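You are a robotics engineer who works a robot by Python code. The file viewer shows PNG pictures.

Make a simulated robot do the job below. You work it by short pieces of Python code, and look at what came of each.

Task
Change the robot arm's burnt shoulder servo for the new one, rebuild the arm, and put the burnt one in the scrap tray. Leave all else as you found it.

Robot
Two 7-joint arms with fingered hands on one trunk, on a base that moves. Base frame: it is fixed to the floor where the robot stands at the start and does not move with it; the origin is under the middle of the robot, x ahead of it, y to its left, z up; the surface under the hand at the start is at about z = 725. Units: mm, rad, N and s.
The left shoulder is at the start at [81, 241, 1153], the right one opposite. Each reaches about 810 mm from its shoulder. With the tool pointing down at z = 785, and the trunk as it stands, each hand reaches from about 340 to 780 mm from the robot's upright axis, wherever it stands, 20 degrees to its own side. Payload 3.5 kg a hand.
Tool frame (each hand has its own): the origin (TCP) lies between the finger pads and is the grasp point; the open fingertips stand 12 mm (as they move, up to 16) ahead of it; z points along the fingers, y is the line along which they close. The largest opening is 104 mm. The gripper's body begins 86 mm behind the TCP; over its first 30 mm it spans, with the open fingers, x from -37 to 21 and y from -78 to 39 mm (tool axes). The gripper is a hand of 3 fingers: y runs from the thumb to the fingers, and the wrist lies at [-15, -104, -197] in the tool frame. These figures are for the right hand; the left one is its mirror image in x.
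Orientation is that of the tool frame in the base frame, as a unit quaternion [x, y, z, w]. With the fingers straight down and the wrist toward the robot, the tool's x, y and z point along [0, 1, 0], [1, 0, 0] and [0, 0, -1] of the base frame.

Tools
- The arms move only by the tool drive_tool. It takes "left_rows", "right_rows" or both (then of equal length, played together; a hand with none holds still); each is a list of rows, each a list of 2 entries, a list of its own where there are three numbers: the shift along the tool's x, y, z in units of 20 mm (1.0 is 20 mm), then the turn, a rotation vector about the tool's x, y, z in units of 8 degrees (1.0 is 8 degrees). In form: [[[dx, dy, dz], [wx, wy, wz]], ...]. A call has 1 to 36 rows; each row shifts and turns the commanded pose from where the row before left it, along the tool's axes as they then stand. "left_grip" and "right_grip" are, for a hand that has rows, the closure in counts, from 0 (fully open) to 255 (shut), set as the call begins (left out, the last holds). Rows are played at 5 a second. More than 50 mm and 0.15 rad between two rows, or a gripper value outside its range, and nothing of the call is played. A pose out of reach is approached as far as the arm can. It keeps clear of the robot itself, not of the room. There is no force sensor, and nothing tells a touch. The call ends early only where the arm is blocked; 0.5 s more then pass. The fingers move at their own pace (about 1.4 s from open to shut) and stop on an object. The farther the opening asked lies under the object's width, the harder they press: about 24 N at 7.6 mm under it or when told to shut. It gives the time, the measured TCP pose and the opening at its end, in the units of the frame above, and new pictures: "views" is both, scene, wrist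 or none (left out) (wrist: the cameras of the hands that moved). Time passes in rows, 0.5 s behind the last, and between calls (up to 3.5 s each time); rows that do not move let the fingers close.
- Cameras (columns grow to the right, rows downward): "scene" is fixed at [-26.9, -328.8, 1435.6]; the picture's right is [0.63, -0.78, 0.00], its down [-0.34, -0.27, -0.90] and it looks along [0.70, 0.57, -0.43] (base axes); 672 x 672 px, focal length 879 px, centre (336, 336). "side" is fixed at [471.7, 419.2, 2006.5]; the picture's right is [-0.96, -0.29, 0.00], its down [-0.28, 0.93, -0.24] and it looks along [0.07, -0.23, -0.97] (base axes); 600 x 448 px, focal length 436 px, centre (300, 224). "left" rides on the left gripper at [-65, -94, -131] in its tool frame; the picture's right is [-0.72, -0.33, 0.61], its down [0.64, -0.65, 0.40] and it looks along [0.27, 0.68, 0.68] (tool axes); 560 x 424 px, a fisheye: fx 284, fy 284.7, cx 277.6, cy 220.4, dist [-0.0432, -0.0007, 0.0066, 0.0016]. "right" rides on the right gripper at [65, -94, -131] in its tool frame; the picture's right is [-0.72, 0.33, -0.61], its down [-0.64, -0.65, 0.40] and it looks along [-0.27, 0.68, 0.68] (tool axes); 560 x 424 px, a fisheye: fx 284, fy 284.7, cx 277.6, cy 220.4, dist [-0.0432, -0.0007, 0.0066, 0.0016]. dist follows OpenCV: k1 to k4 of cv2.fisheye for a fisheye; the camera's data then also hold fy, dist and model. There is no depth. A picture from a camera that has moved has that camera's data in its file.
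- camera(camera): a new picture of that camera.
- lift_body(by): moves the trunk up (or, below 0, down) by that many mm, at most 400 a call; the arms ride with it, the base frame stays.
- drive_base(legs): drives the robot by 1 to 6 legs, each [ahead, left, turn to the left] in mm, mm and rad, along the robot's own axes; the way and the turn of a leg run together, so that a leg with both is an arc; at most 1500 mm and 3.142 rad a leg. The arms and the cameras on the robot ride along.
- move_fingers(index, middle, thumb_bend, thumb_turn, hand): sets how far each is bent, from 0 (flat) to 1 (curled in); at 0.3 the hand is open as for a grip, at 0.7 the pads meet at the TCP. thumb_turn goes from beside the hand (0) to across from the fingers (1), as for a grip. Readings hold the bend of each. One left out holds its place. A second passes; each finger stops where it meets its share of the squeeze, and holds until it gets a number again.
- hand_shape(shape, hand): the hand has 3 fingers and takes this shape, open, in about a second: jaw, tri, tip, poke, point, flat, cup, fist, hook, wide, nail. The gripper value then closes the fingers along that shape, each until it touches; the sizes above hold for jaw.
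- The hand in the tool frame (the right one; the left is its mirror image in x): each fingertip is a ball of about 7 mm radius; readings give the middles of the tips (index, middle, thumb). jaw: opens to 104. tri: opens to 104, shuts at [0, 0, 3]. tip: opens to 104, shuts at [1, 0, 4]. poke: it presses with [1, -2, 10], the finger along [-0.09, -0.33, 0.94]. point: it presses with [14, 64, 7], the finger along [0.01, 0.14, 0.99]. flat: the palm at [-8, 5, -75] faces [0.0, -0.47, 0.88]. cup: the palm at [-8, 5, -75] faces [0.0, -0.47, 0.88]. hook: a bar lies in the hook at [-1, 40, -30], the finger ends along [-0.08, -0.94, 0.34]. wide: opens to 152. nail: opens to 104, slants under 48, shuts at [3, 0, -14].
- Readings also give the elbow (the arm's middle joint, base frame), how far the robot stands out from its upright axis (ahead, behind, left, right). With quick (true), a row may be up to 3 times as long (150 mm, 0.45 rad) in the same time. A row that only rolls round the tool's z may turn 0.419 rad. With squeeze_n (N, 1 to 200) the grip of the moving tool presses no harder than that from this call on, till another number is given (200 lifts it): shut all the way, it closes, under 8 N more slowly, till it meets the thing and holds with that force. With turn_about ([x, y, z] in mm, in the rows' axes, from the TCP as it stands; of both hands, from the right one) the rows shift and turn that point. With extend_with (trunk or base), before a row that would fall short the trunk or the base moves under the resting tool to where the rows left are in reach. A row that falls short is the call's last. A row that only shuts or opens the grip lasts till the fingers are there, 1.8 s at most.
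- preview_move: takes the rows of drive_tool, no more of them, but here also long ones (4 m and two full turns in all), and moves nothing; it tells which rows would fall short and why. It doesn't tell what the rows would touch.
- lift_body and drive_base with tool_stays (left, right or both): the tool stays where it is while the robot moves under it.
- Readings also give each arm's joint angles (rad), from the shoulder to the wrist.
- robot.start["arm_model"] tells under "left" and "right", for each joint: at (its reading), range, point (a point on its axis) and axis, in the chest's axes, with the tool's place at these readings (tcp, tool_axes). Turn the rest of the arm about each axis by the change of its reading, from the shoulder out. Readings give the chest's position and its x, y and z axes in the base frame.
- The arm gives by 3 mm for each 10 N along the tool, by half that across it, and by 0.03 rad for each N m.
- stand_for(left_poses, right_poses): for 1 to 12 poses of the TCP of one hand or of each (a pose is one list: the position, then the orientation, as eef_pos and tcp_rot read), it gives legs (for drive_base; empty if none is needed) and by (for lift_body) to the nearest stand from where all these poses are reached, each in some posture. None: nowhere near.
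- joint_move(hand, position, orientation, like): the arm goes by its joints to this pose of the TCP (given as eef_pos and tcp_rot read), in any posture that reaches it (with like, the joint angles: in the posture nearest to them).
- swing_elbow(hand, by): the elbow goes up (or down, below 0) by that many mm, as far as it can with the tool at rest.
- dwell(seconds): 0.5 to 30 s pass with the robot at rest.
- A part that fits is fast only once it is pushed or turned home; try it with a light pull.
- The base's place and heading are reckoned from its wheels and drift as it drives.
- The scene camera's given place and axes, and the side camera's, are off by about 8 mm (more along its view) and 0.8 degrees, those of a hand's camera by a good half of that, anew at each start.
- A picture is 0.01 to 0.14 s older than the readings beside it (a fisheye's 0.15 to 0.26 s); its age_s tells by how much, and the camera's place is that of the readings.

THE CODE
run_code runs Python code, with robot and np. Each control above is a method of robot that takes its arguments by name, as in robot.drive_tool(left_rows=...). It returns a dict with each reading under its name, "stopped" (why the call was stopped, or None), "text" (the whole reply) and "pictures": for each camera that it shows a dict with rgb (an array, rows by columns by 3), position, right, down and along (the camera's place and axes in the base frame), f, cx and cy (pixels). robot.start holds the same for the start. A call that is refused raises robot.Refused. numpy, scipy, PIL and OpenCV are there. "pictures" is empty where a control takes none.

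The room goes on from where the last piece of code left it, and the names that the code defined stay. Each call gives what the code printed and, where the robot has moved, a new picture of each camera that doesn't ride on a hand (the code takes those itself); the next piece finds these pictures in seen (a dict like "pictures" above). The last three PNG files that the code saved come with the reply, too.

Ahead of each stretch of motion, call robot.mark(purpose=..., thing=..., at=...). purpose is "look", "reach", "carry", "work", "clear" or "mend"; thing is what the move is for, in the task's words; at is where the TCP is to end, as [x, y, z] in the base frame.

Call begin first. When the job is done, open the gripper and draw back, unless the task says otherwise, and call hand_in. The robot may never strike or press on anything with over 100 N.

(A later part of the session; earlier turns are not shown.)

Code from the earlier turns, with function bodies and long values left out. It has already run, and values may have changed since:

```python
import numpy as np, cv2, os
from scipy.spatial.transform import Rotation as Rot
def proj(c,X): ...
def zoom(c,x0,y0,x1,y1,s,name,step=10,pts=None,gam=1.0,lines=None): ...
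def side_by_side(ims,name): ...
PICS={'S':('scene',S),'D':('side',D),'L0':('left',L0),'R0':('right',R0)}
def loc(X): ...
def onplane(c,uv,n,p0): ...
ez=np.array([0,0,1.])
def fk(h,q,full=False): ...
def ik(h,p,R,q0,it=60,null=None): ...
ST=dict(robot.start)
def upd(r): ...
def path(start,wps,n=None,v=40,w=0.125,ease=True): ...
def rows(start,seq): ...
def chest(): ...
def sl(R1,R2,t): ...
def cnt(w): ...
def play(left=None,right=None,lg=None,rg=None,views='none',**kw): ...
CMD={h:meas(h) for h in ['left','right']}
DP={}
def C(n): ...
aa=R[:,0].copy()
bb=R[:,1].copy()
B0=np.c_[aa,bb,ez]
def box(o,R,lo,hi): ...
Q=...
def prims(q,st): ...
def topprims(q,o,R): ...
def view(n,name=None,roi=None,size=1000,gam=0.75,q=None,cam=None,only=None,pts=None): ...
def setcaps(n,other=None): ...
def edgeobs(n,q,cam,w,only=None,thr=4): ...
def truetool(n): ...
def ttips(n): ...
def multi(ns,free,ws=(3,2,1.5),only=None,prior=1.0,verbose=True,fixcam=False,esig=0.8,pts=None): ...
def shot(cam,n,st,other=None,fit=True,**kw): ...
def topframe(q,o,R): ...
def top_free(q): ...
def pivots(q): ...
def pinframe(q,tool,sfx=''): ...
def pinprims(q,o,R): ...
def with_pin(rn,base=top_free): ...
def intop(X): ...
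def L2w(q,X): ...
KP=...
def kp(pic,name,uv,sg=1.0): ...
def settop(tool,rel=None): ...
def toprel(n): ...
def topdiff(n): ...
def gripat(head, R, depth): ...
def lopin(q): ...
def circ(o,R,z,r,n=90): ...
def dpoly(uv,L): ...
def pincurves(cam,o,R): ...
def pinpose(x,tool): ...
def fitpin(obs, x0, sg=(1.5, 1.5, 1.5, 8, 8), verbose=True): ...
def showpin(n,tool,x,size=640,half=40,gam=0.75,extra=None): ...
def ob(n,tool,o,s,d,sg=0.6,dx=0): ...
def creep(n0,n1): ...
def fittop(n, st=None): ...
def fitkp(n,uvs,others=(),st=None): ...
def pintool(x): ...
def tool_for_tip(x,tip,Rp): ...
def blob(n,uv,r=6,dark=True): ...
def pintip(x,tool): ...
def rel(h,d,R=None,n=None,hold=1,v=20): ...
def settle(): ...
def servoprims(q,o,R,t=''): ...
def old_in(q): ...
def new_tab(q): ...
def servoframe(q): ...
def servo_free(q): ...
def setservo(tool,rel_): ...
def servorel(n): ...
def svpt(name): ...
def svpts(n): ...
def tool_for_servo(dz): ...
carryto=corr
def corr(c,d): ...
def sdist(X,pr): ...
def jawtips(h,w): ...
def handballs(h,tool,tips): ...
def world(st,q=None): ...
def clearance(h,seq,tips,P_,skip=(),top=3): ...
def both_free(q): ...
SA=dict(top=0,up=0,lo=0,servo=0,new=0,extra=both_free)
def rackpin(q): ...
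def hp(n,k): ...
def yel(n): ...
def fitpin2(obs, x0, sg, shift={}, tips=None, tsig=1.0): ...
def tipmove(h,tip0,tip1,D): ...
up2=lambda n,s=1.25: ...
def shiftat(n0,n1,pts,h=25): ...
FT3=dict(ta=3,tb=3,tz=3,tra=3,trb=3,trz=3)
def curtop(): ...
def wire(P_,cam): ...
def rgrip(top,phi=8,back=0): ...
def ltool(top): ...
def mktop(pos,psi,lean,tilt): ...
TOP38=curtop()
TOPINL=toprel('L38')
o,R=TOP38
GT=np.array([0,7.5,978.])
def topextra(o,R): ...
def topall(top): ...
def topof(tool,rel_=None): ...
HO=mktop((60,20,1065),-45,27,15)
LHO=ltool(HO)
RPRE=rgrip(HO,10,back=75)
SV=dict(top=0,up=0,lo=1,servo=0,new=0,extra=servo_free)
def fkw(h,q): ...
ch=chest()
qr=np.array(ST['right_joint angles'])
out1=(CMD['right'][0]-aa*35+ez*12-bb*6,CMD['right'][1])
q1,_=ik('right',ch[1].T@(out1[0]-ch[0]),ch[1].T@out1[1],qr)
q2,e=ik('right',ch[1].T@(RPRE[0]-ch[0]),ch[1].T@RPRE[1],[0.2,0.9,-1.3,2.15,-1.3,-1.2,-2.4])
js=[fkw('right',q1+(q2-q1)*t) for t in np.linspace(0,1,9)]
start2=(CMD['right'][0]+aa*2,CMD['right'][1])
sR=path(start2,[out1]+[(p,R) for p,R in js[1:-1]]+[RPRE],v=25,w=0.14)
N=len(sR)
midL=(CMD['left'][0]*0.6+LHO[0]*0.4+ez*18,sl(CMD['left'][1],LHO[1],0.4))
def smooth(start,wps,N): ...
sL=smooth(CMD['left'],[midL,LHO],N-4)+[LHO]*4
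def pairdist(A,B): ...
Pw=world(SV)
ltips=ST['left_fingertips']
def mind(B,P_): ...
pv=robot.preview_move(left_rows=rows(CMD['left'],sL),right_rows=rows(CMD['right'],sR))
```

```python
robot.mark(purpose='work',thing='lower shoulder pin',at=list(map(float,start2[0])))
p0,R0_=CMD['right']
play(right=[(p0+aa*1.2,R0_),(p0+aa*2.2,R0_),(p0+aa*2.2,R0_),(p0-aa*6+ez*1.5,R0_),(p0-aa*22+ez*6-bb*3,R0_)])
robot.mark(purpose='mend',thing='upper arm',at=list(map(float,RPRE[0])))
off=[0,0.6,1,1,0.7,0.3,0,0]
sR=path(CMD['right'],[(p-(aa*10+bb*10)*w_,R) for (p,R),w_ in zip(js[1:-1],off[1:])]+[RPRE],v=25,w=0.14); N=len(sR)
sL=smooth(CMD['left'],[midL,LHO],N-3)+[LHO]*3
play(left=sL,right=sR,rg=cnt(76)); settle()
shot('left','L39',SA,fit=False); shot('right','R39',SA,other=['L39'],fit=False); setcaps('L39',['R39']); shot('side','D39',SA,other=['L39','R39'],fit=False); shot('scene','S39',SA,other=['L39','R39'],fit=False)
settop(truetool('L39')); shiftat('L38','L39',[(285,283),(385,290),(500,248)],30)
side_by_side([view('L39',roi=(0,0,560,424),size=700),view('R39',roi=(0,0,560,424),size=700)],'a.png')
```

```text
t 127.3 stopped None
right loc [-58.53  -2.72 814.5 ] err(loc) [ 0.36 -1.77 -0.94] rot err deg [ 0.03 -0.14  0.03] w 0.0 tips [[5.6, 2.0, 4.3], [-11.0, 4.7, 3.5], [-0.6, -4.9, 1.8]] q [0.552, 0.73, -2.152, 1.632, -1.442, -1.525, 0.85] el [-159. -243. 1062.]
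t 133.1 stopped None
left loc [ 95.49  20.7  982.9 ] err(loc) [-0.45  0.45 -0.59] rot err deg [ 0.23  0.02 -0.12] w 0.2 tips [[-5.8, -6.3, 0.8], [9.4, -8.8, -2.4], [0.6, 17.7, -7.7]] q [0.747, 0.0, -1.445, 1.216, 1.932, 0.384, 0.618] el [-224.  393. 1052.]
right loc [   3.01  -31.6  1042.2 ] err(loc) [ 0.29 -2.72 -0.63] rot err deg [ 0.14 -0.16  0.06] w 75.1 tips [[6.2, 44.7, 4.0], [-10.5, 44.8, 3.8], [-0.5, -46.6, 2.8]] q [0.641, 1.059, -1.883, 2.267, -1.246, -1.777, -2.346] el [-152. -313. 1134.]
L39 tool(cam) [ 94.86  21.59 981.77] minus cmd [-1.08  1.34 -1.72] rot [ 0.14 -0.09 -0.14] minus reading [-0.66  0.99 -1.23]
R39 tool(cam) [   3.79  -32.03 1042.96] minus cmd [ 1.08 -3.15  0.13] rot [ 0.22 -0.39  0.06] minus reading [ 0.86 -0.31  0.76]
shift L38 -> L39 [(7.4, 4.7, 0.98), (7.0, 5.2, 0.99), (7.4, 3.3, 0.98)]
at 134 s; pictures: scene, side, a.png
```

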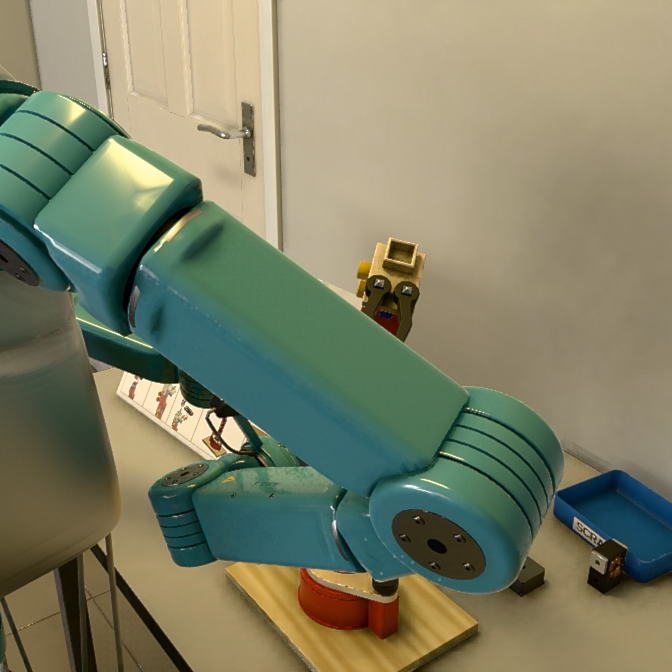

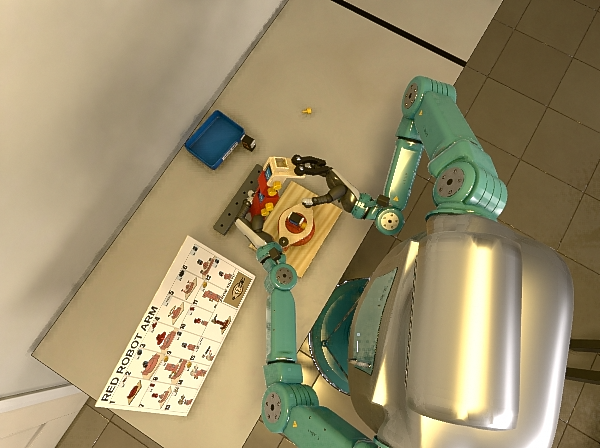

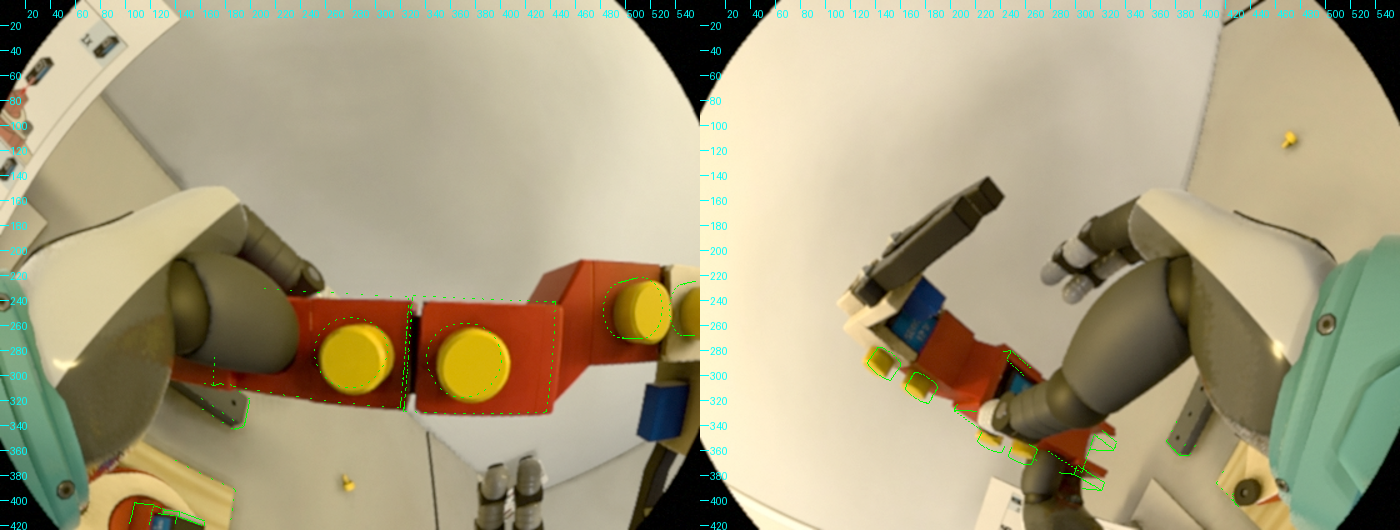

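```python
def pincen(n,k,r=9):
    g=yel(n)[...,0].astype(float); rgb=PICS[n][1]['rgb'].astype(float); m=(g>170)&(rgb[...,1]>0.62*rgb[...,0])
    nl,lab,st_,cen=cv2.connectedComponentsWithStats(m.astype(np.uint8)); uv=proj(C(n),L2w(Q,KP[k]))[0]
    ok=[i for i in range(1,nl) if st_[i,4]>15]; j=min(ok,key=lambda i:np.linalg.norm(cen[i]+.5-uv)); return cen[j]+.5
for k in('elo','eup','wlo','wup'): KP[k+'c']=np.array(KP[k])+[5.8,0,0]
ptsL=[kp('L39',k,pincen('L39',k),1.5) for k in('eloc','eupc','wloc')]; ptsR=[kp('R39',k,pincen('R39',k),1.0) for k in('eloc','wloc','wupc')]
print([p[2] for p in ptsL+ptsR])
multi(['L39','R39'],dict(ta=8,tb=8,tz=8,tra=6,trb=6,trz=6),ws=(0.6,0.6),pts=ptsL+ptsR)
multi(['L39','R39','D39'],FT3,ws=(3,2,1.5))
TOP39=curtop(); TOPINL=toprel('L39'); T39=truetool('R39')
print('grip point in right tool',T39[1].T@(TOP39[0]+TOP39[1]@GT-T39[0]),'rot to go',T39[1].T@np.degrees(Rot.from_matrix(rgrip(TOP39,10)[1]@T39[1].T).as_rotvec()))
print('left tips in top',[intop(t).round(1) for t in ttips('L39')])
view('R39','a.png',roi=(90,130,370,424),size=1000); view('L39','b.png',roi=(100,180,560,424),size=1200)
```

```text
[array([285.18, 287.17]), array([378.85, 292.39]), array([533.74, 268.09]), array([260.33, 359.04]), array([172.91, 307.54]), array([143.19, 289.06])]
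L39 TCP [ 94.94  20.96 982.63] -cmd [-1.    0.71 -0.86] rot-cmd(loc) [ 0.13 -0.01 -0.2 ] dp [ 1.02 -0.21  0.12] sd [0.45 0.43 0.36] n 167
R39 TCP [   3.    -31.98 1042.6 ] -cmd [ 0.28 -3.1  -0.23] rot-cmd(loc) [ 0.32 -0.37  0.05] dp [ 0.58  0.32 -0.69] sd [0.62 0.52 0.54] n 107
{'ta': '74.13±0.28', 'tb': '80.75±0.41', 'tz': '101.16±0.43', 'tra': '31.35±0.13', 'trb': '3.30±0.13', 'trz': '-47.74±0.42'} median res 0.16 px
L39 TCP [ 94.21  20.2  983.36] -cmd [-1.73 -0.04 -0.13] rot-cmd(loc) [ 0.26 -0.18 -0.35] dp [ 1.9   0.33 -0.32] sd [0.39 0.32 0.32] n 280
R39 TCP [   4.09  -31.85 1041.17] -cmd [ 1.37 -2.97 -1.66] rot-cmd(loc) [ 0.32 -0.3   0.02] dp [1.44 0.77 0.69] sd [0.58 0.44 0.44] n 207
{'ta': '75.19±0.21', 'tb': '77.02±0.28', 'tz': '101.78±0.41', 'tra': '31.13±0.08', 'trb': '2.26±0.10', 'trz': '-47.79±0.32'} median res 0.38 px
grip point in right tool [ 0.23 -3.82 77.05] rot to go [-0.35 -0.14 -1.18]
left tips in top [array([ 39.7,  -2.4, 908.3]), array([ 39. , -13.2, 896.9]), array([ 46. ,  12.8, 887.8])]
at 134 s; pictures: a.png, b.png
```

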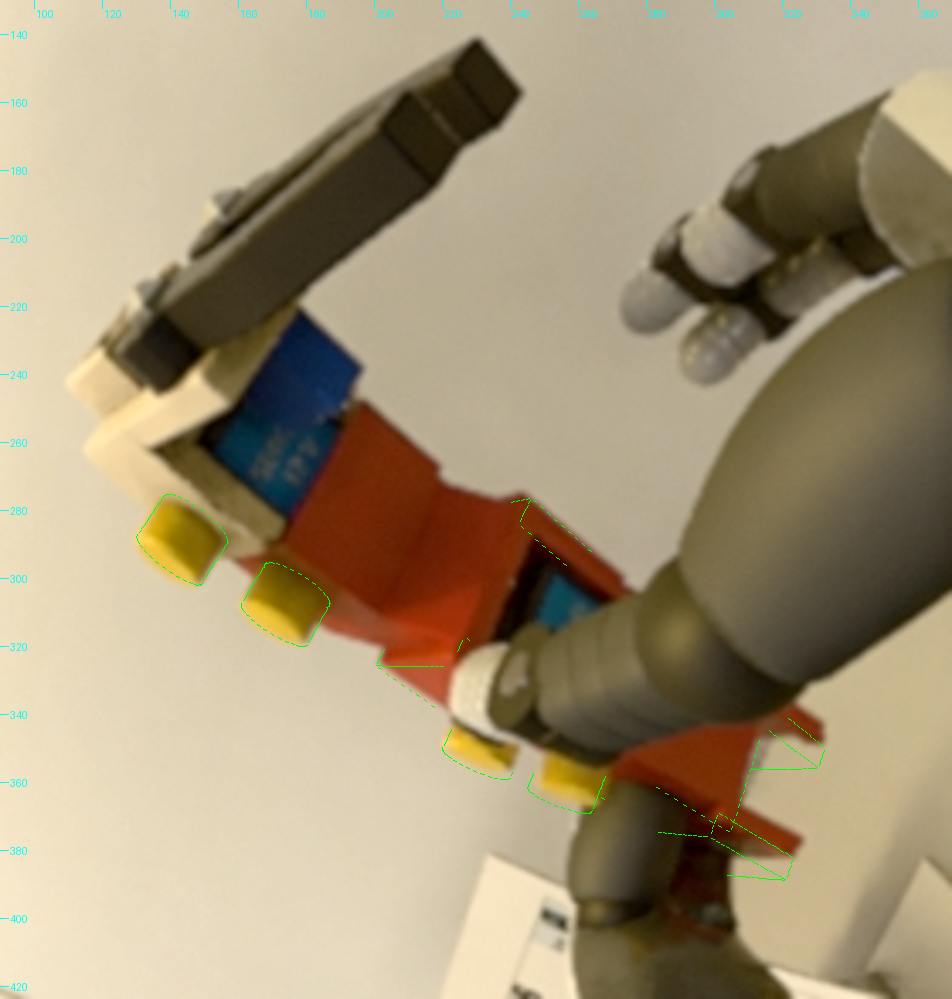

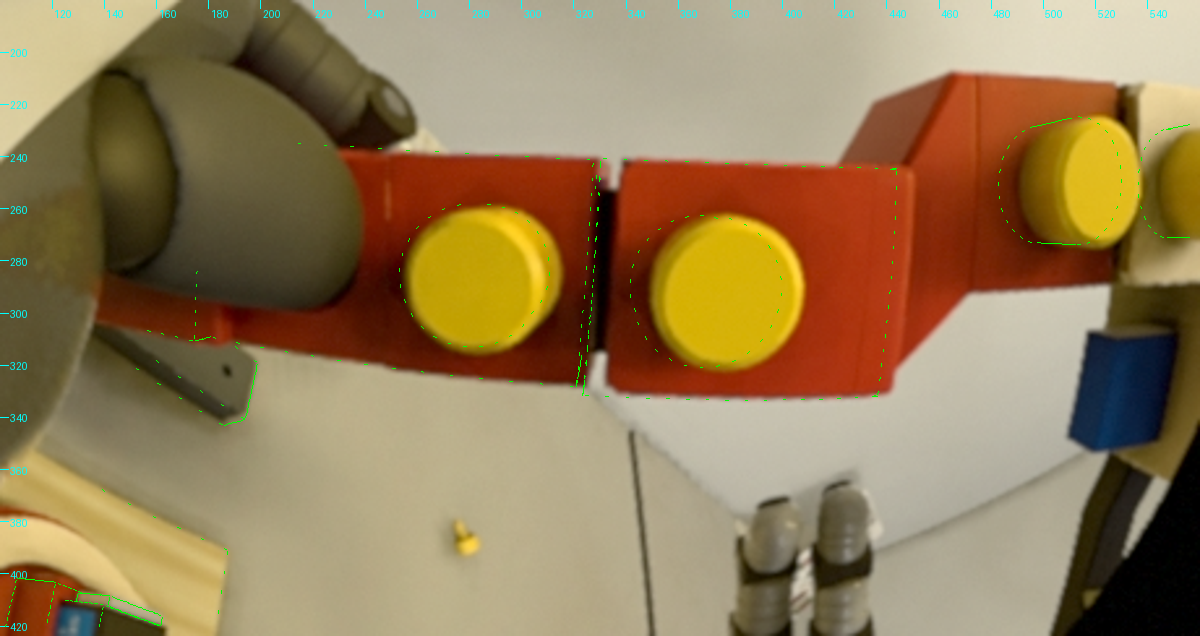

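```python
KP.update(nbR=(-24.1,-15.8,829.2),fbR=(24.1,-15.8,829.2),ntL=(-24.1,15.8,971.0),ntR=(-24.1,-15.8,971.0),nbL=(-24.1,15.8,829.2),fbL=(24.1,15.8,829.2))
DP.pop('L39',None); DP.pop('R39',None)
oth=[kp('R39',k,uv,1.0) for k,uv in dict(nbR=(323.5,382),fbR=(332,343),ntL=(201,325),wloc=(172.9,307.5),wupc=(143.2,289.1)).items()]
fitkp('L39',dict(elo=(280,288),eup=(378,293),wlo=(522,250),ntL=(450,245),ntR=(441,330)),others=oth)
multi(['L39','R39'],FT3,ws=(2.5,2,1.5))
TOP39=curtop(); TOPINL=toprel('L39'); T39=truetool('R39')
print('grip point in right tool',T39[1].T@(TOP39[0]+TOP39[1]@GT-T39[0]),'rot to go',T39[1].T@np.degrees(Rot.from_matrix(rgrip(TOP39,10)[1]@T39[1].T).as_rotvec()))
print('left tips in top',[intop(t).round(1) for t in ttips('L39')]); print('right tips in top',[intop(t).round(1) for t in ttips('R39')],proj(C('L39'),ttips('R39')))
view('R39','a.png',roi=(90,130,370,424),size=1000); view('L39','b.png',roi=(100,180,560,424),size=1200,pts=proj(C('L39'),ttips('R39')))
```

```text
kp res [ 7.2 -1.1 -1.4  0.7 -2.4 -0.  -0.5 -0.5 -0.3  0.6  0.4  1.5 -0.   1.4  0.7  1.9  2.2  2.7  1.1  3.5]
L39 TCP [ 95.13  19.75 981.88] -cmd [-0.8  -0.49 -1.61] rot-cmd(loc) [ 0.12  0.05 -0.41] dp [0.94 0.2  1.26] sd [0.42 0.37 0.32] n 371
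R39 TCP [   2.49  -30.24 1041.89] -cmd [-0.23 -1.35 -0.94] rot-cmd(loc) [ 0.23 -0.49  0.02] dp [ 1.02  2.51 -0.96] sd [0.56 0.46 0.41] n 268
{'ta': '77.47±0.22', 'tb': '74.31±0.30', 'tz': '102.19±0.37', 'tra': '29.73±0.09', 'trb': '-0.05±0.09', 'trz': '-45.21±0.23'} median res 0.46 px
grip point in right tool [ 1.35 -2.86 78.4 ] rot to go [ 2.32 -0.83 -3.37]
left tips in top [array([ 39.4,  -5.7, 904.5]), array([ 37.7, -16.4, 893.1]), array([ 45.9,   9.3, 883.9])]
right tips in top [array([ 44.7, -67.5, 992.3]), array([ 43.8, -70.3, 975.8]), array([-46.8, -65.2, 990.5])] [[422.85 375.03]
 [398.5  380.5 ]
 [471.38 464.73]]
at 134 s; pictures: a.png, b.png
```

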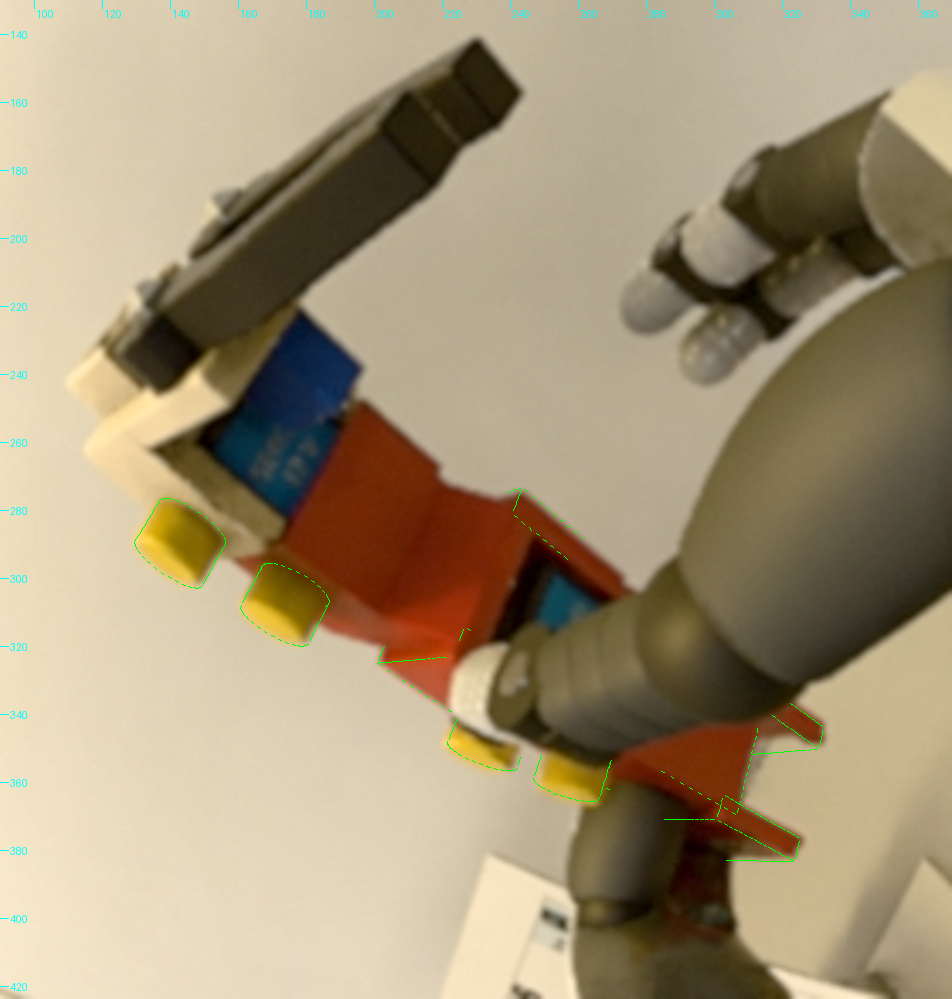

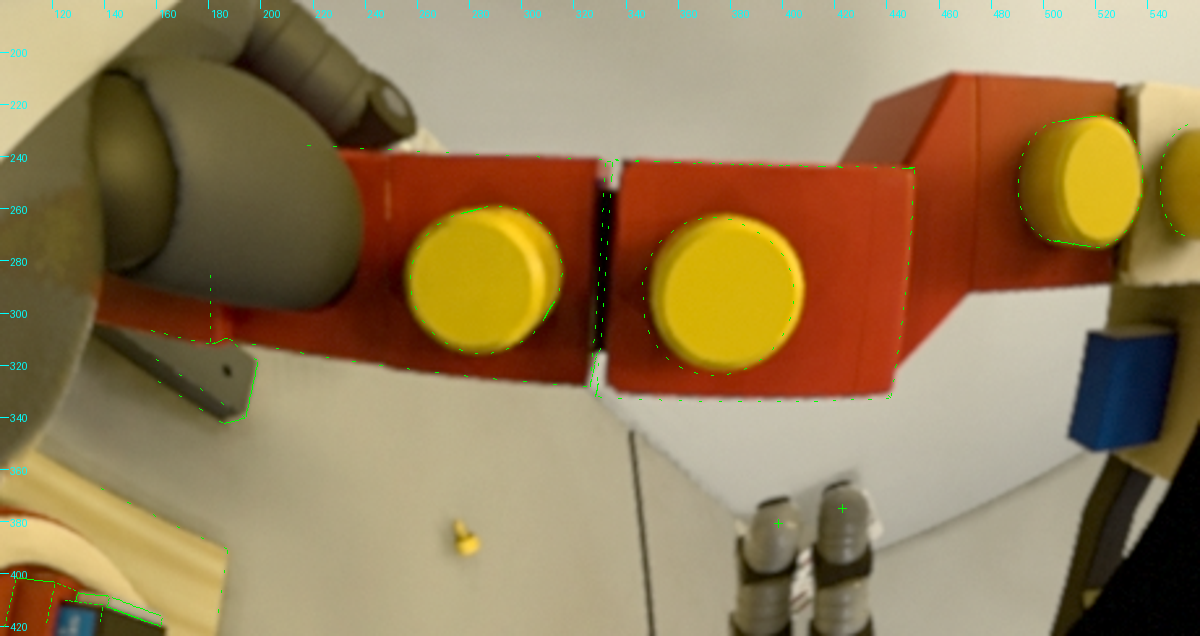

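```python
G=rgrip(TOP39,10); Gc=carryto('right',T39,G); Gc=(Gc[0]+(T39[0]-CMD['right'][0])*0.5,Gc[1])
seq=path(CMD['right'],[Gc],v=18)+[Gc]
clearance('right',seq[-4:],jawtips('right',70),topall(TOP39))
play(right=seq,rg=cnt(68)); settle()
shot('left','L40',SA,fit=False); shot('right','R40',SA,other=['L40'],fit=False); setcaps('L40',['R40'])
shiftat('L39','L40',[(292,287),(392,293)],30)
multi(['L40','R40'],FT3,ws=(6,4,2.5,1.5))
T40=truetool('R40'); print('right tips in top',[intop(t).round(1) for t in ttips('R40')])
side_by_side([view('R40',roi=(90,100,400,424),size=660),view('L40',roi=(240,150,560,424),size=740,pts=proj(C('L40'),ttips('R40')))],'a.png')
```

```text
0 [  45.    9. 1061.] [(9.1, 'chF2', 'middle'), (13.2, 'wsock', 'index'), (13.3, 'chN2', 'thumb')]
1 [  52.   16. 1065.] [(9.3, 'chF2', 'middle'), (10.2, 'wlo', 'thumb'), (12.4, 'chN2', 'thumb')]
2 [  55.   18. 1066.] [(9.3, 'chF2', 'middle'), (9.7, 'wlo', 'thumb'), (12.2, 'chN2', 'thumb')]
3 [  55.   18. 1066.] [(9.3, 'chF2', 'middle'), (9.7, 'wlo', 'thumb'), (12.2, 'chN2', 'thumb')]
t 135.4 stopped None
right loc [  54.38   16.73 1068.  ] err(loc) [-0.68 -1.65  1.91] rot err deg [ 0.35 -0.41 -0.12] w 67.9 tips [[6.2, 41.4, 3.7], [-10.9, 41.0, 4.2], [0.6, -40.6, 3.0]] q [0.785, 0.967, -1.805, 2.234, -1.1, -1.695, -2.477] el [-121. -289. 1135.]
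L40 tool(cam) [ 94.85  21.58 981.77] minus cmd [-1.09  1.33 -1.71] rot [ 0.13 -0.09 -0.14] minus reading [-0.57  1.01 -1.23]
R40 tool(cam) [  53.25   15.86 1066.4 ] minus cmd [-1.81 -2.52  0.31] rot [ 0.31 -0.44 -0.16] minus reading [-0.99 -1.04 -1.5 ]
shift L39 -> L40 [(0.0, -0.1, 1.0), (-0.3, -0.3, 0.98)]
L40 TCP [ 94.91  20.29 981.77] -cmd [-1.02  0.04 -1.72] rot-cmd(loc) [ 0.02 -0.03 -0.37] dp [0.22 0.24 0.83] sd [0.46 0.46 0.37] n 324
R40 TCP [  52.91   17.41 1066.69] -cmd [-2.16 -0.97  0.6 ] rot-cmd(loc) [ 0.48 -0.35 -0.14] dp [-0.71  1.29 -0.27] sd [0.58 0.44 0.37] n 225
{'ta': '76.84±0.24', 'tb': '73.46±0.39', 'tz': '102.16±0.49', 'tra': '29.70±0.09', 'trb': '0.52±0.10', 'trz': '-47.12±0.24'} median res 0.39 px
right tips in top [array([ 39.4,   9.5, 984.9]), array([ 39.1,   7. , 968. ]), array([-42.5,   5.4, 979.7])]
at 136 s; pictures: scene, side, a.png
```

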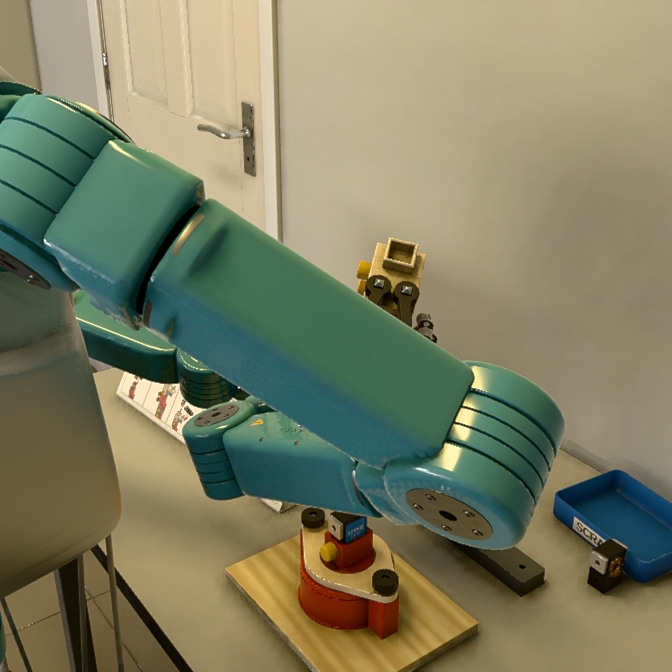

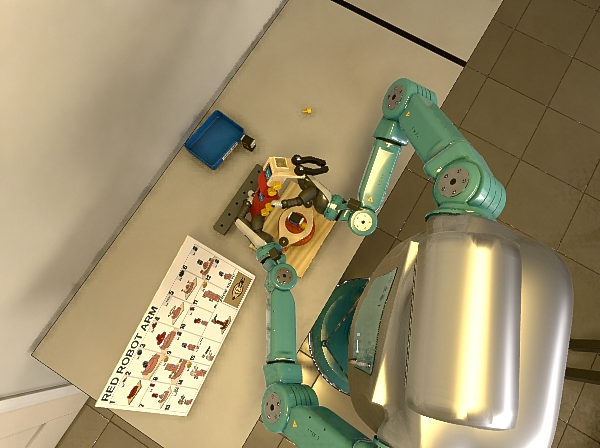

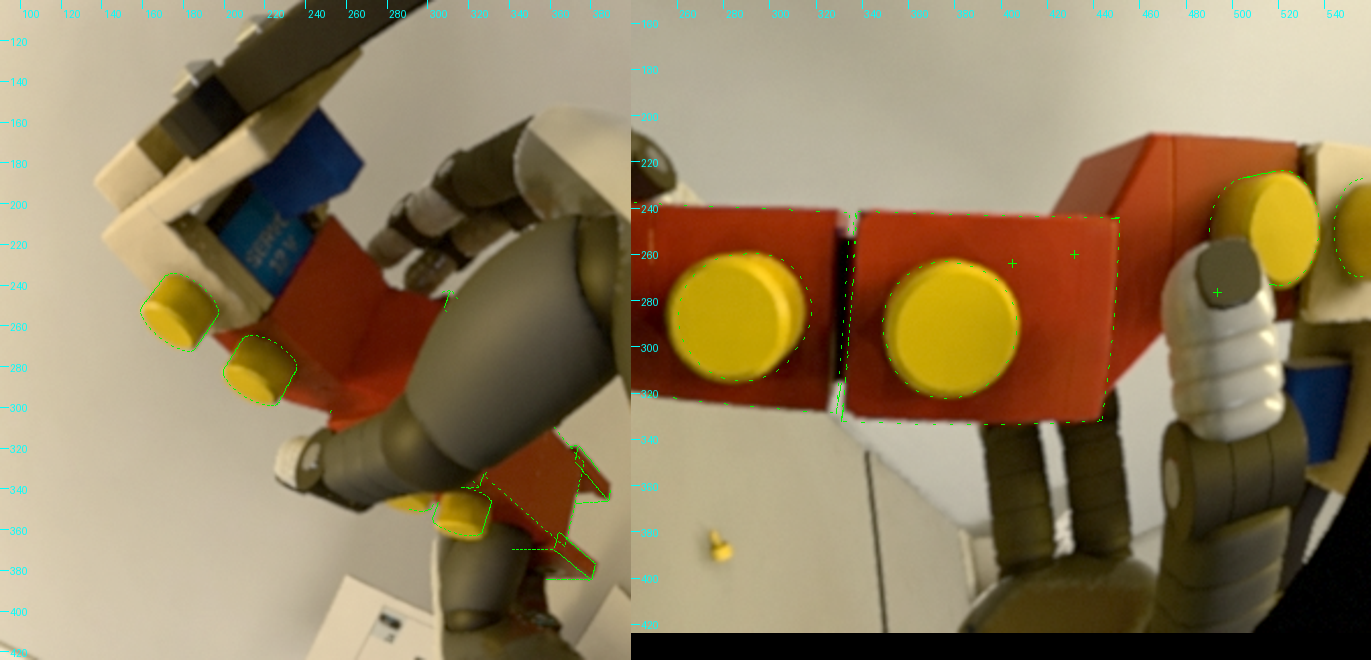

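```python
oT,RT=curtop(); p0,R0_=CMD['right']; tg=(p0+RT@np.array([2.3,1.5,-1.2]),R0_)
play(right=[tg,tg,tg,tg],rg=255,squeeze_n=24); settle()
shot('left','L41',SA,fit=False); shot('right','R41',SA,other=['L41'],fit=False); setcaps('L41',['R41'])
shiftat('L40','L41',[(292,287),(392,293)],30); print(ST['right_fingertips'],ST['left_fingertips'],ST['left_bend'])
multi(['L41','R41'],FT3,ws=(6,4,2.5,1.5))
T41=truetool('R41'); print('right tips in top',[intop(t).round(1) for t in ttips('R41')]); print('left tips in top',[intop(t).round(1) for t in ttips('L41')])
TOPINR=toprel('R41'); TOPINL=toprel('L41')
side_by_side([view('R41',roi=(90,100,400,424),size=660),view('L41',roi=(240,150,560,424),size=740,pts=proj(C('L41'),ttips('R41')))],'a.png')
```

```text
t 137.2 stopped None
right loc [  56.24   14.32 1065.8 ] err(loc) [-1.68 -3.84  0.57] rot err deg [ 0.35 -0.41 -0.12] w 41.6 tips [[6.5, 26.0, 5.3], [-11.4, 29.8, 4.8], [0.0, -30.3, 2.9]] q [0.787, 0.969, -1.801, 2.225, -1.094, -1.686, -2.47] el [-117. -290. 1134.]
L41 tool(cam) [ 96.07  20.11 982.41] minus cmd [ 0.13 -0.14 -1.08] rot [ 0.21 -0.09 -0.23] minus reading [ 0.03  1.96 -0.49]
R41 tool(cam) [  57.12   15.5  1065.34] minus cmd [-0.81 -2.66  0.11] rot [ 0.48 -0.38 -0.11] minus reading [ 0.98  0.8  -0.16]
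shift L40 -> L41 [(0.2, -0.1, 1.0), (-1.9, 0.8, 0.98)]
[[5.0, 22.5, 3.4], [-10.6, 27.0, 4.0], [0.5, -27.2, 4.1]] [[-5.1, -6.6, 0.0], [9.8, -7.7, -0.7], [0.6, 17.7, -7.7]] [0.74, 0.75, 0.74, 1.0]
L41 TCP [ 95.34  19.35 982.55] -cmd [-0.6  -0.9  -0.94] rot-cmd(loc) [ 0.04 -0.   -0.42] dp [-0.03  0.37 -0.13] sd [0.47 0.47 0.39] n 355
R41 TCP [  56.1    16.73 1065.46] -cmd [-1.82 -1.43  0.23] rot-cmd(loc) [ 0.81 -0.31 -0.06] dp [ 0.04  1.09 -0.89] sd [0.58 0.44 0.35] n 284
{'ta': '78.20±0.25', 'tb': '72.31±0.43', 'tz': '102.88±0.52', 'tra': '29.47±0.09', 'trb': '-0.77±0.10', 'trz': '-47.45±0.22'} median res 0.39 px
right tips in top [array([ 24.9,   9.8, 980.9]), array([ 29. ,   7.9, 965.3]), array([-24.8,   8.3, 977.8])]
left tips in top [array([ 38.7,  -4. , 902.3]), array([ 39.9, -14.4, 891.6]), array([ 45. ,  11.5, 882.3])]
at 138 s; pictures: scene, side, a.png
```

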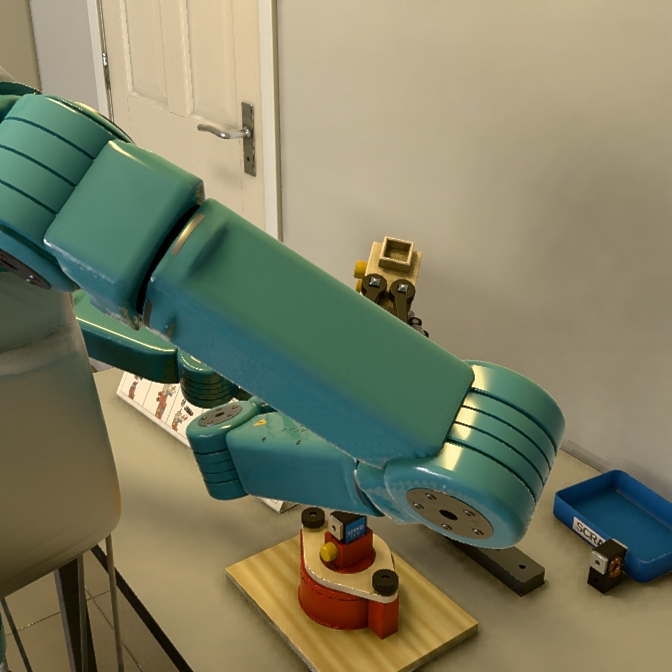

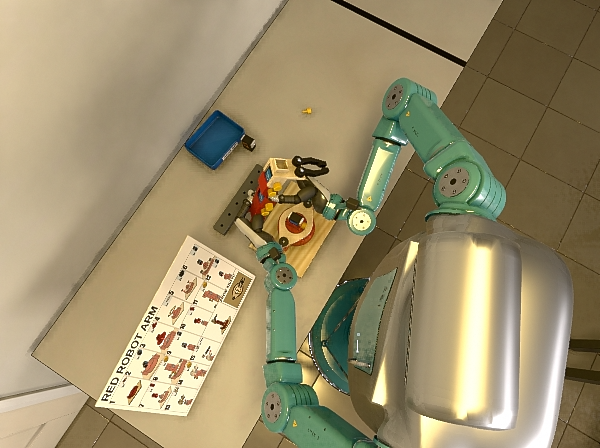

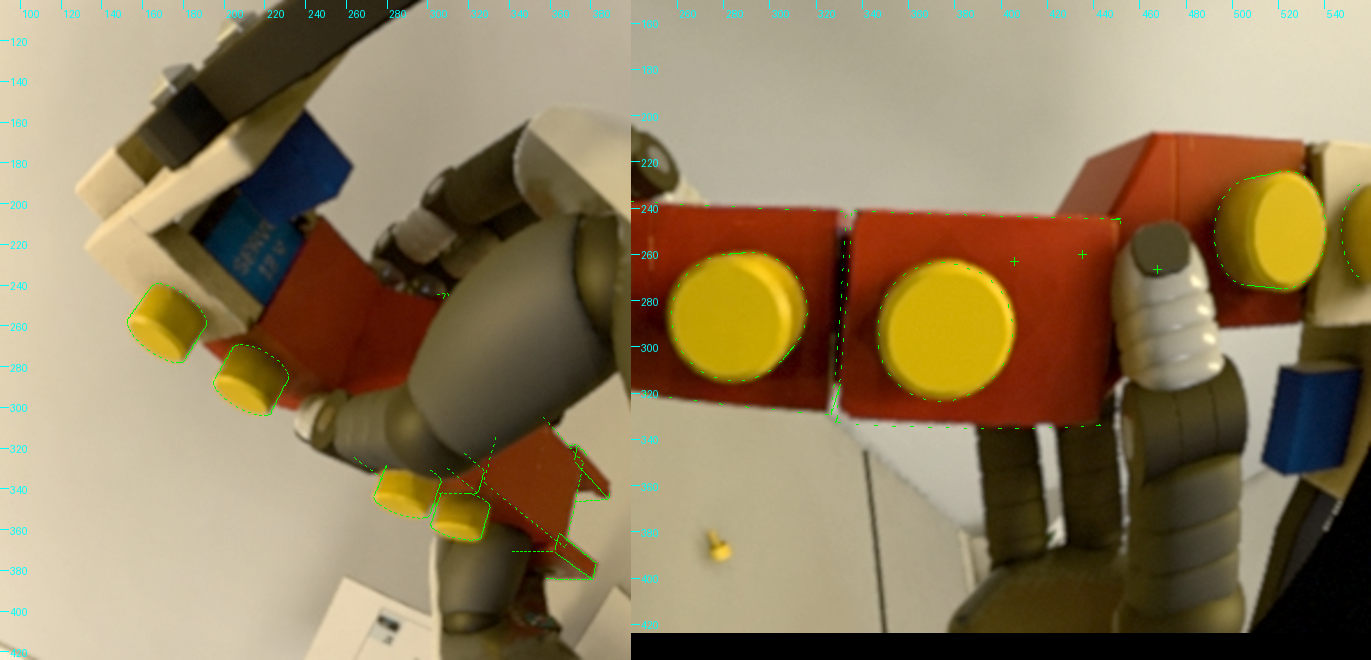

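```python
ims=[]
for n in('R39','R41','R36'):
    p,R=truetool(n); cam=C(n); L=[]
    for y in(-60,-40,-20,0): L.append(proj(cam,[p+R@np.array([0,y,z]) for z in np.linspace(-110,10,13)]))
    for z in(-100,-80,-60,-40,-20,0): L.append(proj(cam,[p+R@np.array([0,y,z]) for y in np.linspace(-60,0,7)]))
    ims.append(zoom(cam,210,190,430,370,3.1,None,step=20,gam=0.6,lines=L)); print(n,PICS[n][1]['tips'][2])
side_by_side(ims[:2],'a.png')
p,R=truetool('L41'); cam=C('L41'); L=[]
for y in(-60,-40,-20,0): L.append(proj(cam,[p+R@np.array([0,y,z]) for z in np.linspace(-110,10,13)]))
for z in(-100,-80,-60,-40,-20,0): L.append(proj(cam,[p+R@np.array([0,y,z]) for y in np.linspace(-60,0,7)]))
side_by_side([ims[2],zoom(cam,100,170,320,350,3.1,None,step=20,gam=0.6,lines=L)],'b.png')
oT,RT=curtop(); print('tool axes in top',(RT.T@R).round(2),'TCP in top',intop(p))
for a_ in(-19.7,0,19.7): print('hole at',a_,'in left tool',R.T@(oT+RT@np.array([a_,0,884.5])-p))
```

```text
R39 [-0.5, -46.6, 2.8]
R41 [0.5, -27.2, 4.1]
R36 [-3.3, -7.5, 2.0]
tool axes in top [[ 0.16  0.49  0.86]
 [-0.65  0.7  -0.28]
 [-0.74 -0.52  0.43]] TCP in top [ 42.77  -2.74 895.15]
hole at -19.7 in left tool [ -3.8  -23.23 -58.9 ]
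hole at 0 in left tool [ -0.69 -13.57 -42.02]
hole at 19.7 in left tool [  2.43  -3.9  -25.14]
at 138 s; pictures: a.png, b.png
```

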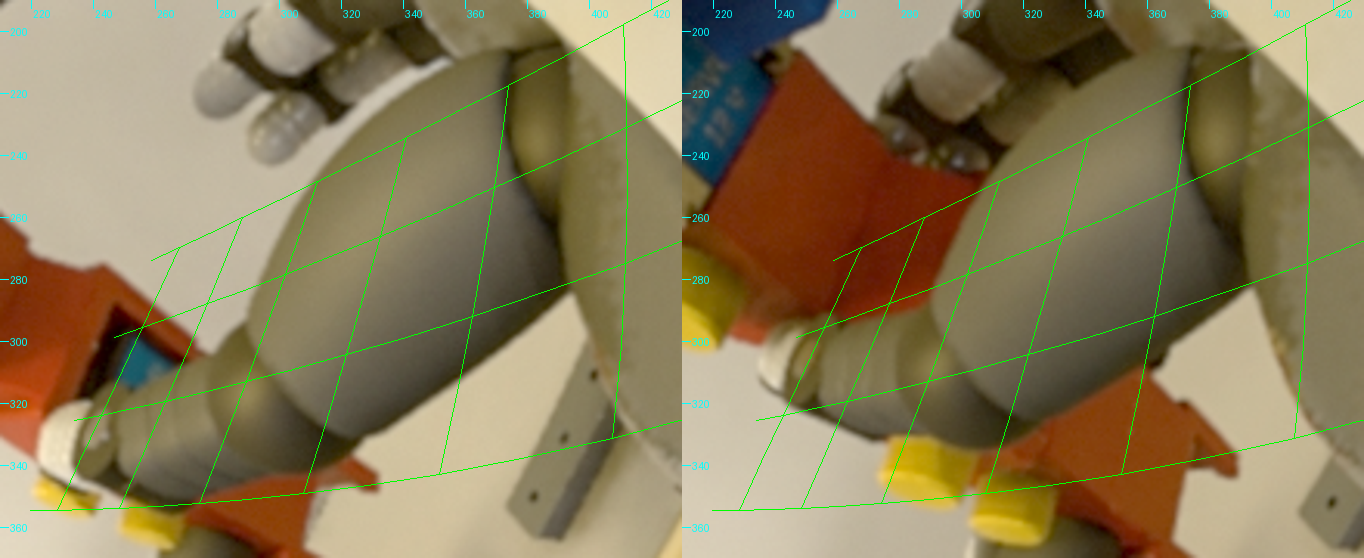

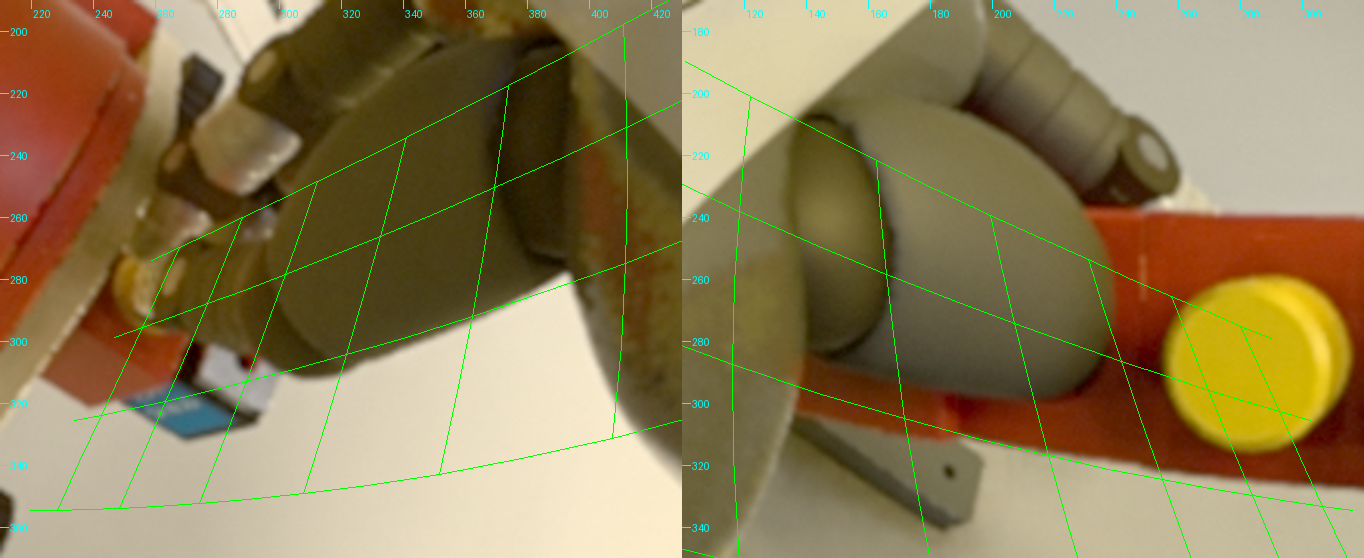

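```python
upd(robot.move_fingers(index=0.1,middle=0.1,hand='left')); 
shot('left','L42',SA,fit=False); shot('right','R42',SA,other=['L42'],fit=False); setcaps('L42',['R42'])
shiftat('L41','L42',[(292,287),(392,293)],30); shiftat('R41','R42',[(185,270),(315,350),(372,375)],22); print(ST['t'],ST['right_fingertips'],ST['left_fingertips'],ST['left_bend'])
multi(['L42','R42'],FT3,ws=(6,4,2.5,1.5))
def reldiff(r,r0,g=GT): print('moved in hand',((r[0]+r[1]@g)-(r0[0]+r0[1]@g)).round(1),'turned (top axes)',(r0[1].T@np.degrees(Rot.from_matrix(r[1]@r0[1].T).as_rotvec())).round(1))
reldiff(toprel('R42'),TOPINR); print('left tips in top',[intop(t).round(1) for t in ttips('L42')])
side_by_side([view('R42',roi=(90,100,400,424),size=660),view('L42',roi=(100,100,560,424),size=800)],'a.png')
```

```text
L42 tool(cam) [ 95.33  19.47 982.48] minus cmd [-0.61 -0.78 -1.  ] rot [-0.06 -0.19 -0.22] minus reading [-0.44 -0.16 -1.12]
R42 tool(cam) [  56.4    15.59 1066.66] minus cmd [-1.53 -2.57  1.43] rot [ 0.38 -0.42  0.11] minus reading [-0.73 -0.5   1.16]
shift L41 -> L42 [(-2.0, -3.8, 1.0), (-3.7, -3.6, 0.99)]
shift R41 -> R42 [(0.8, 0.9, 0.99), (0.8, -0.7, 0.99), (0.7, -0.4, 0.99)]
139.1 [[6.2, 22.5, 3.9], [-10.7, 27.7, 4.2], [0.2, -26.1, 3.2]] [[-5.1, 1.6, 2.9], [11.0, -4.9, 0.6], [0.1, 20.5, -8.5]] [0.71, 0.73, 0.75, 1.0]
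L42 TCP [ 94.88  19.23 982.9 ] -cmd [-1.05 -1.02 -0.59] rot-cmd(loc) [-0.18 -0.11 -0.4 ] dp [ 0.08 -0.32 -0.26] sd [0.47 0.47 0.39] n 350
R42 TCP [  56.62   17.64 1065.84] -cmd [-1.31 -0.52  0.61] rot-cmd(loc) [ 0.69 -0.4   0.14] dp [0.43 2.08 0.55] sd [0.58 0.44 0.35] n 281
{'ta': '79.81±0.26', 'tb': '72.93±0.43', 'tz': '102.88±0.52', 'tra': '29.32±0.09', 'trb': '-1.38±0.10', 'trz': '-46.18±0.22'} median res 0.35 px
moved in hand [-0.4  0.3  0.4] turned (top axes) [ 0.1 -0.2  1.1]
left tips in top [array([ 44.5,  -1.8, 900.2]), array([ 41.5, -16.2, 890.7]), array([ 45.1,  11.2, 881.7])]
at 139 s; pictures: scene, side, a.png
```

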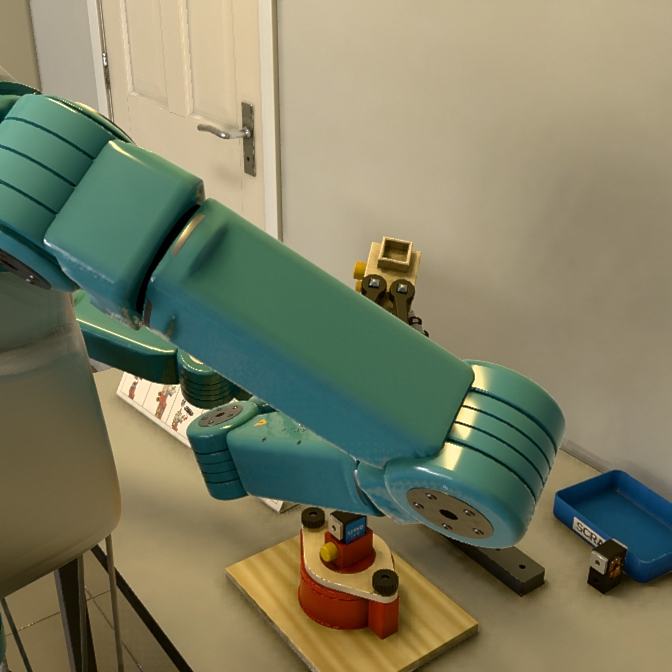

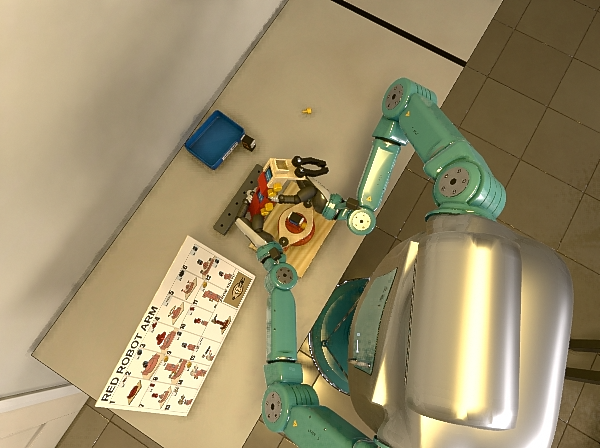

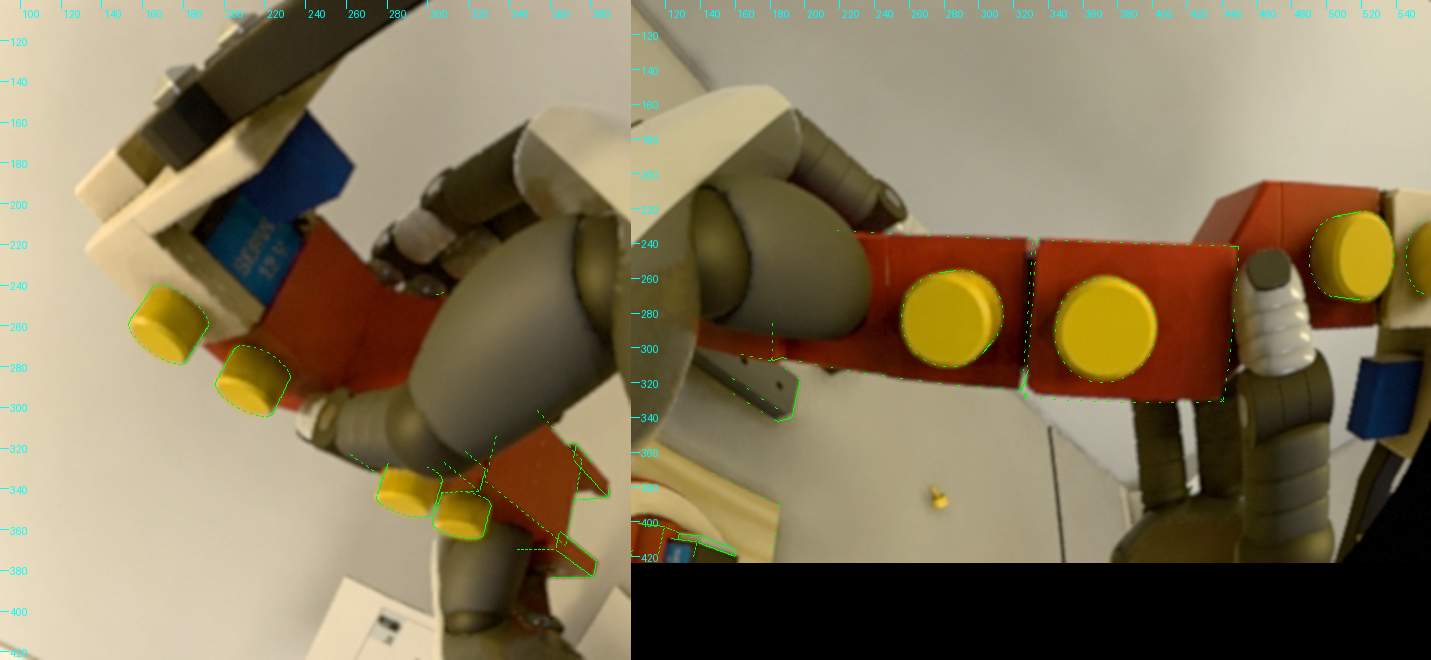

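```python
settle(); print(ST['text'][:700])
shot('left','L43',SA,fit=False); shot('right','R43',SA,other=['L43'],fit=False); setcaps('L43',['R43']); shot('side','D43',SA,fit=False)
shiftat('L42','L43',[(292,287),(392,293)],30); shiftat('R41','R43',[(185,270),(315,350),(372,375)],22)
side_by_side([zoom(PICS['D43'][1],225,160,305,260,7,None),zoom(PICS['L43'][1],100,100,400,350,2.8,None,step=20)],'a.png')
```

```text
t: 139.6
left_eef_pos: [670.7, 124.8, 983.6]
left_tcp_rot: [-0.401, -0.54, 0.568, -0.474]
left_gripper_width: 7.5
left_shape: fingers
left_bend: [0.71, 0.73, 0.75, 1.0]
left_fingertips: [[-5.3, 3.0, 4.7], [11.0, -4.9, 0.6], [0.1, 20.5, -8.5]]
left_joint angles: [0.747, -0.003, -1.443, 1.215, 1.922, 0.382, 0.625]
left_elbow: [455.5, 563.7, 1051.9]
right_eef_pos: [632.4, 130.9, 1065.5]
right_tcp_rot: [0.59, 0.088, 0.753, -0.276]
right_gripper_width: 35.0
right_shape: jaw
right_bend: [0.59, 0.54, 0.55, 1.0]
right_fingertips: [[6.2, 22.5, 3.9], [-10.7, 27.7, 4.2], [0.2, -26.1, 3.2]]
right_joint angles: [0.789, 0.967, -1.801, 2.224, -1.094, -1.682, -2.468]
right_elbow: [387.7, -122.4, 1134.5]
tru
L43 tool(cam) [ 95.3   19.58 982.46] minus cmd [-0.63 -0.67 -1.02] rot [-0.04 -0.21 -0.23] minus reading [-0.53 -0.18 -1.14]
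R43 tool(cam) [  56.42   15.55 1066.69] minus cmd [-1.51 -2.61  1.46] rot [ 0.38 -0.44  0.13] minus reading [-0.81 -0.57  1.19]
shift L42 -> L43 [(0.0, -0.2, 1.0), (-0.0, -0.4, 1.0)]
shift R41 -> R43 [(0.8, 0.9, 0.99), (0.8, -0.7, 0.99), (0.7, -0.4, 0.99)]
at 140 s; pictures: scene, side, a.png
```

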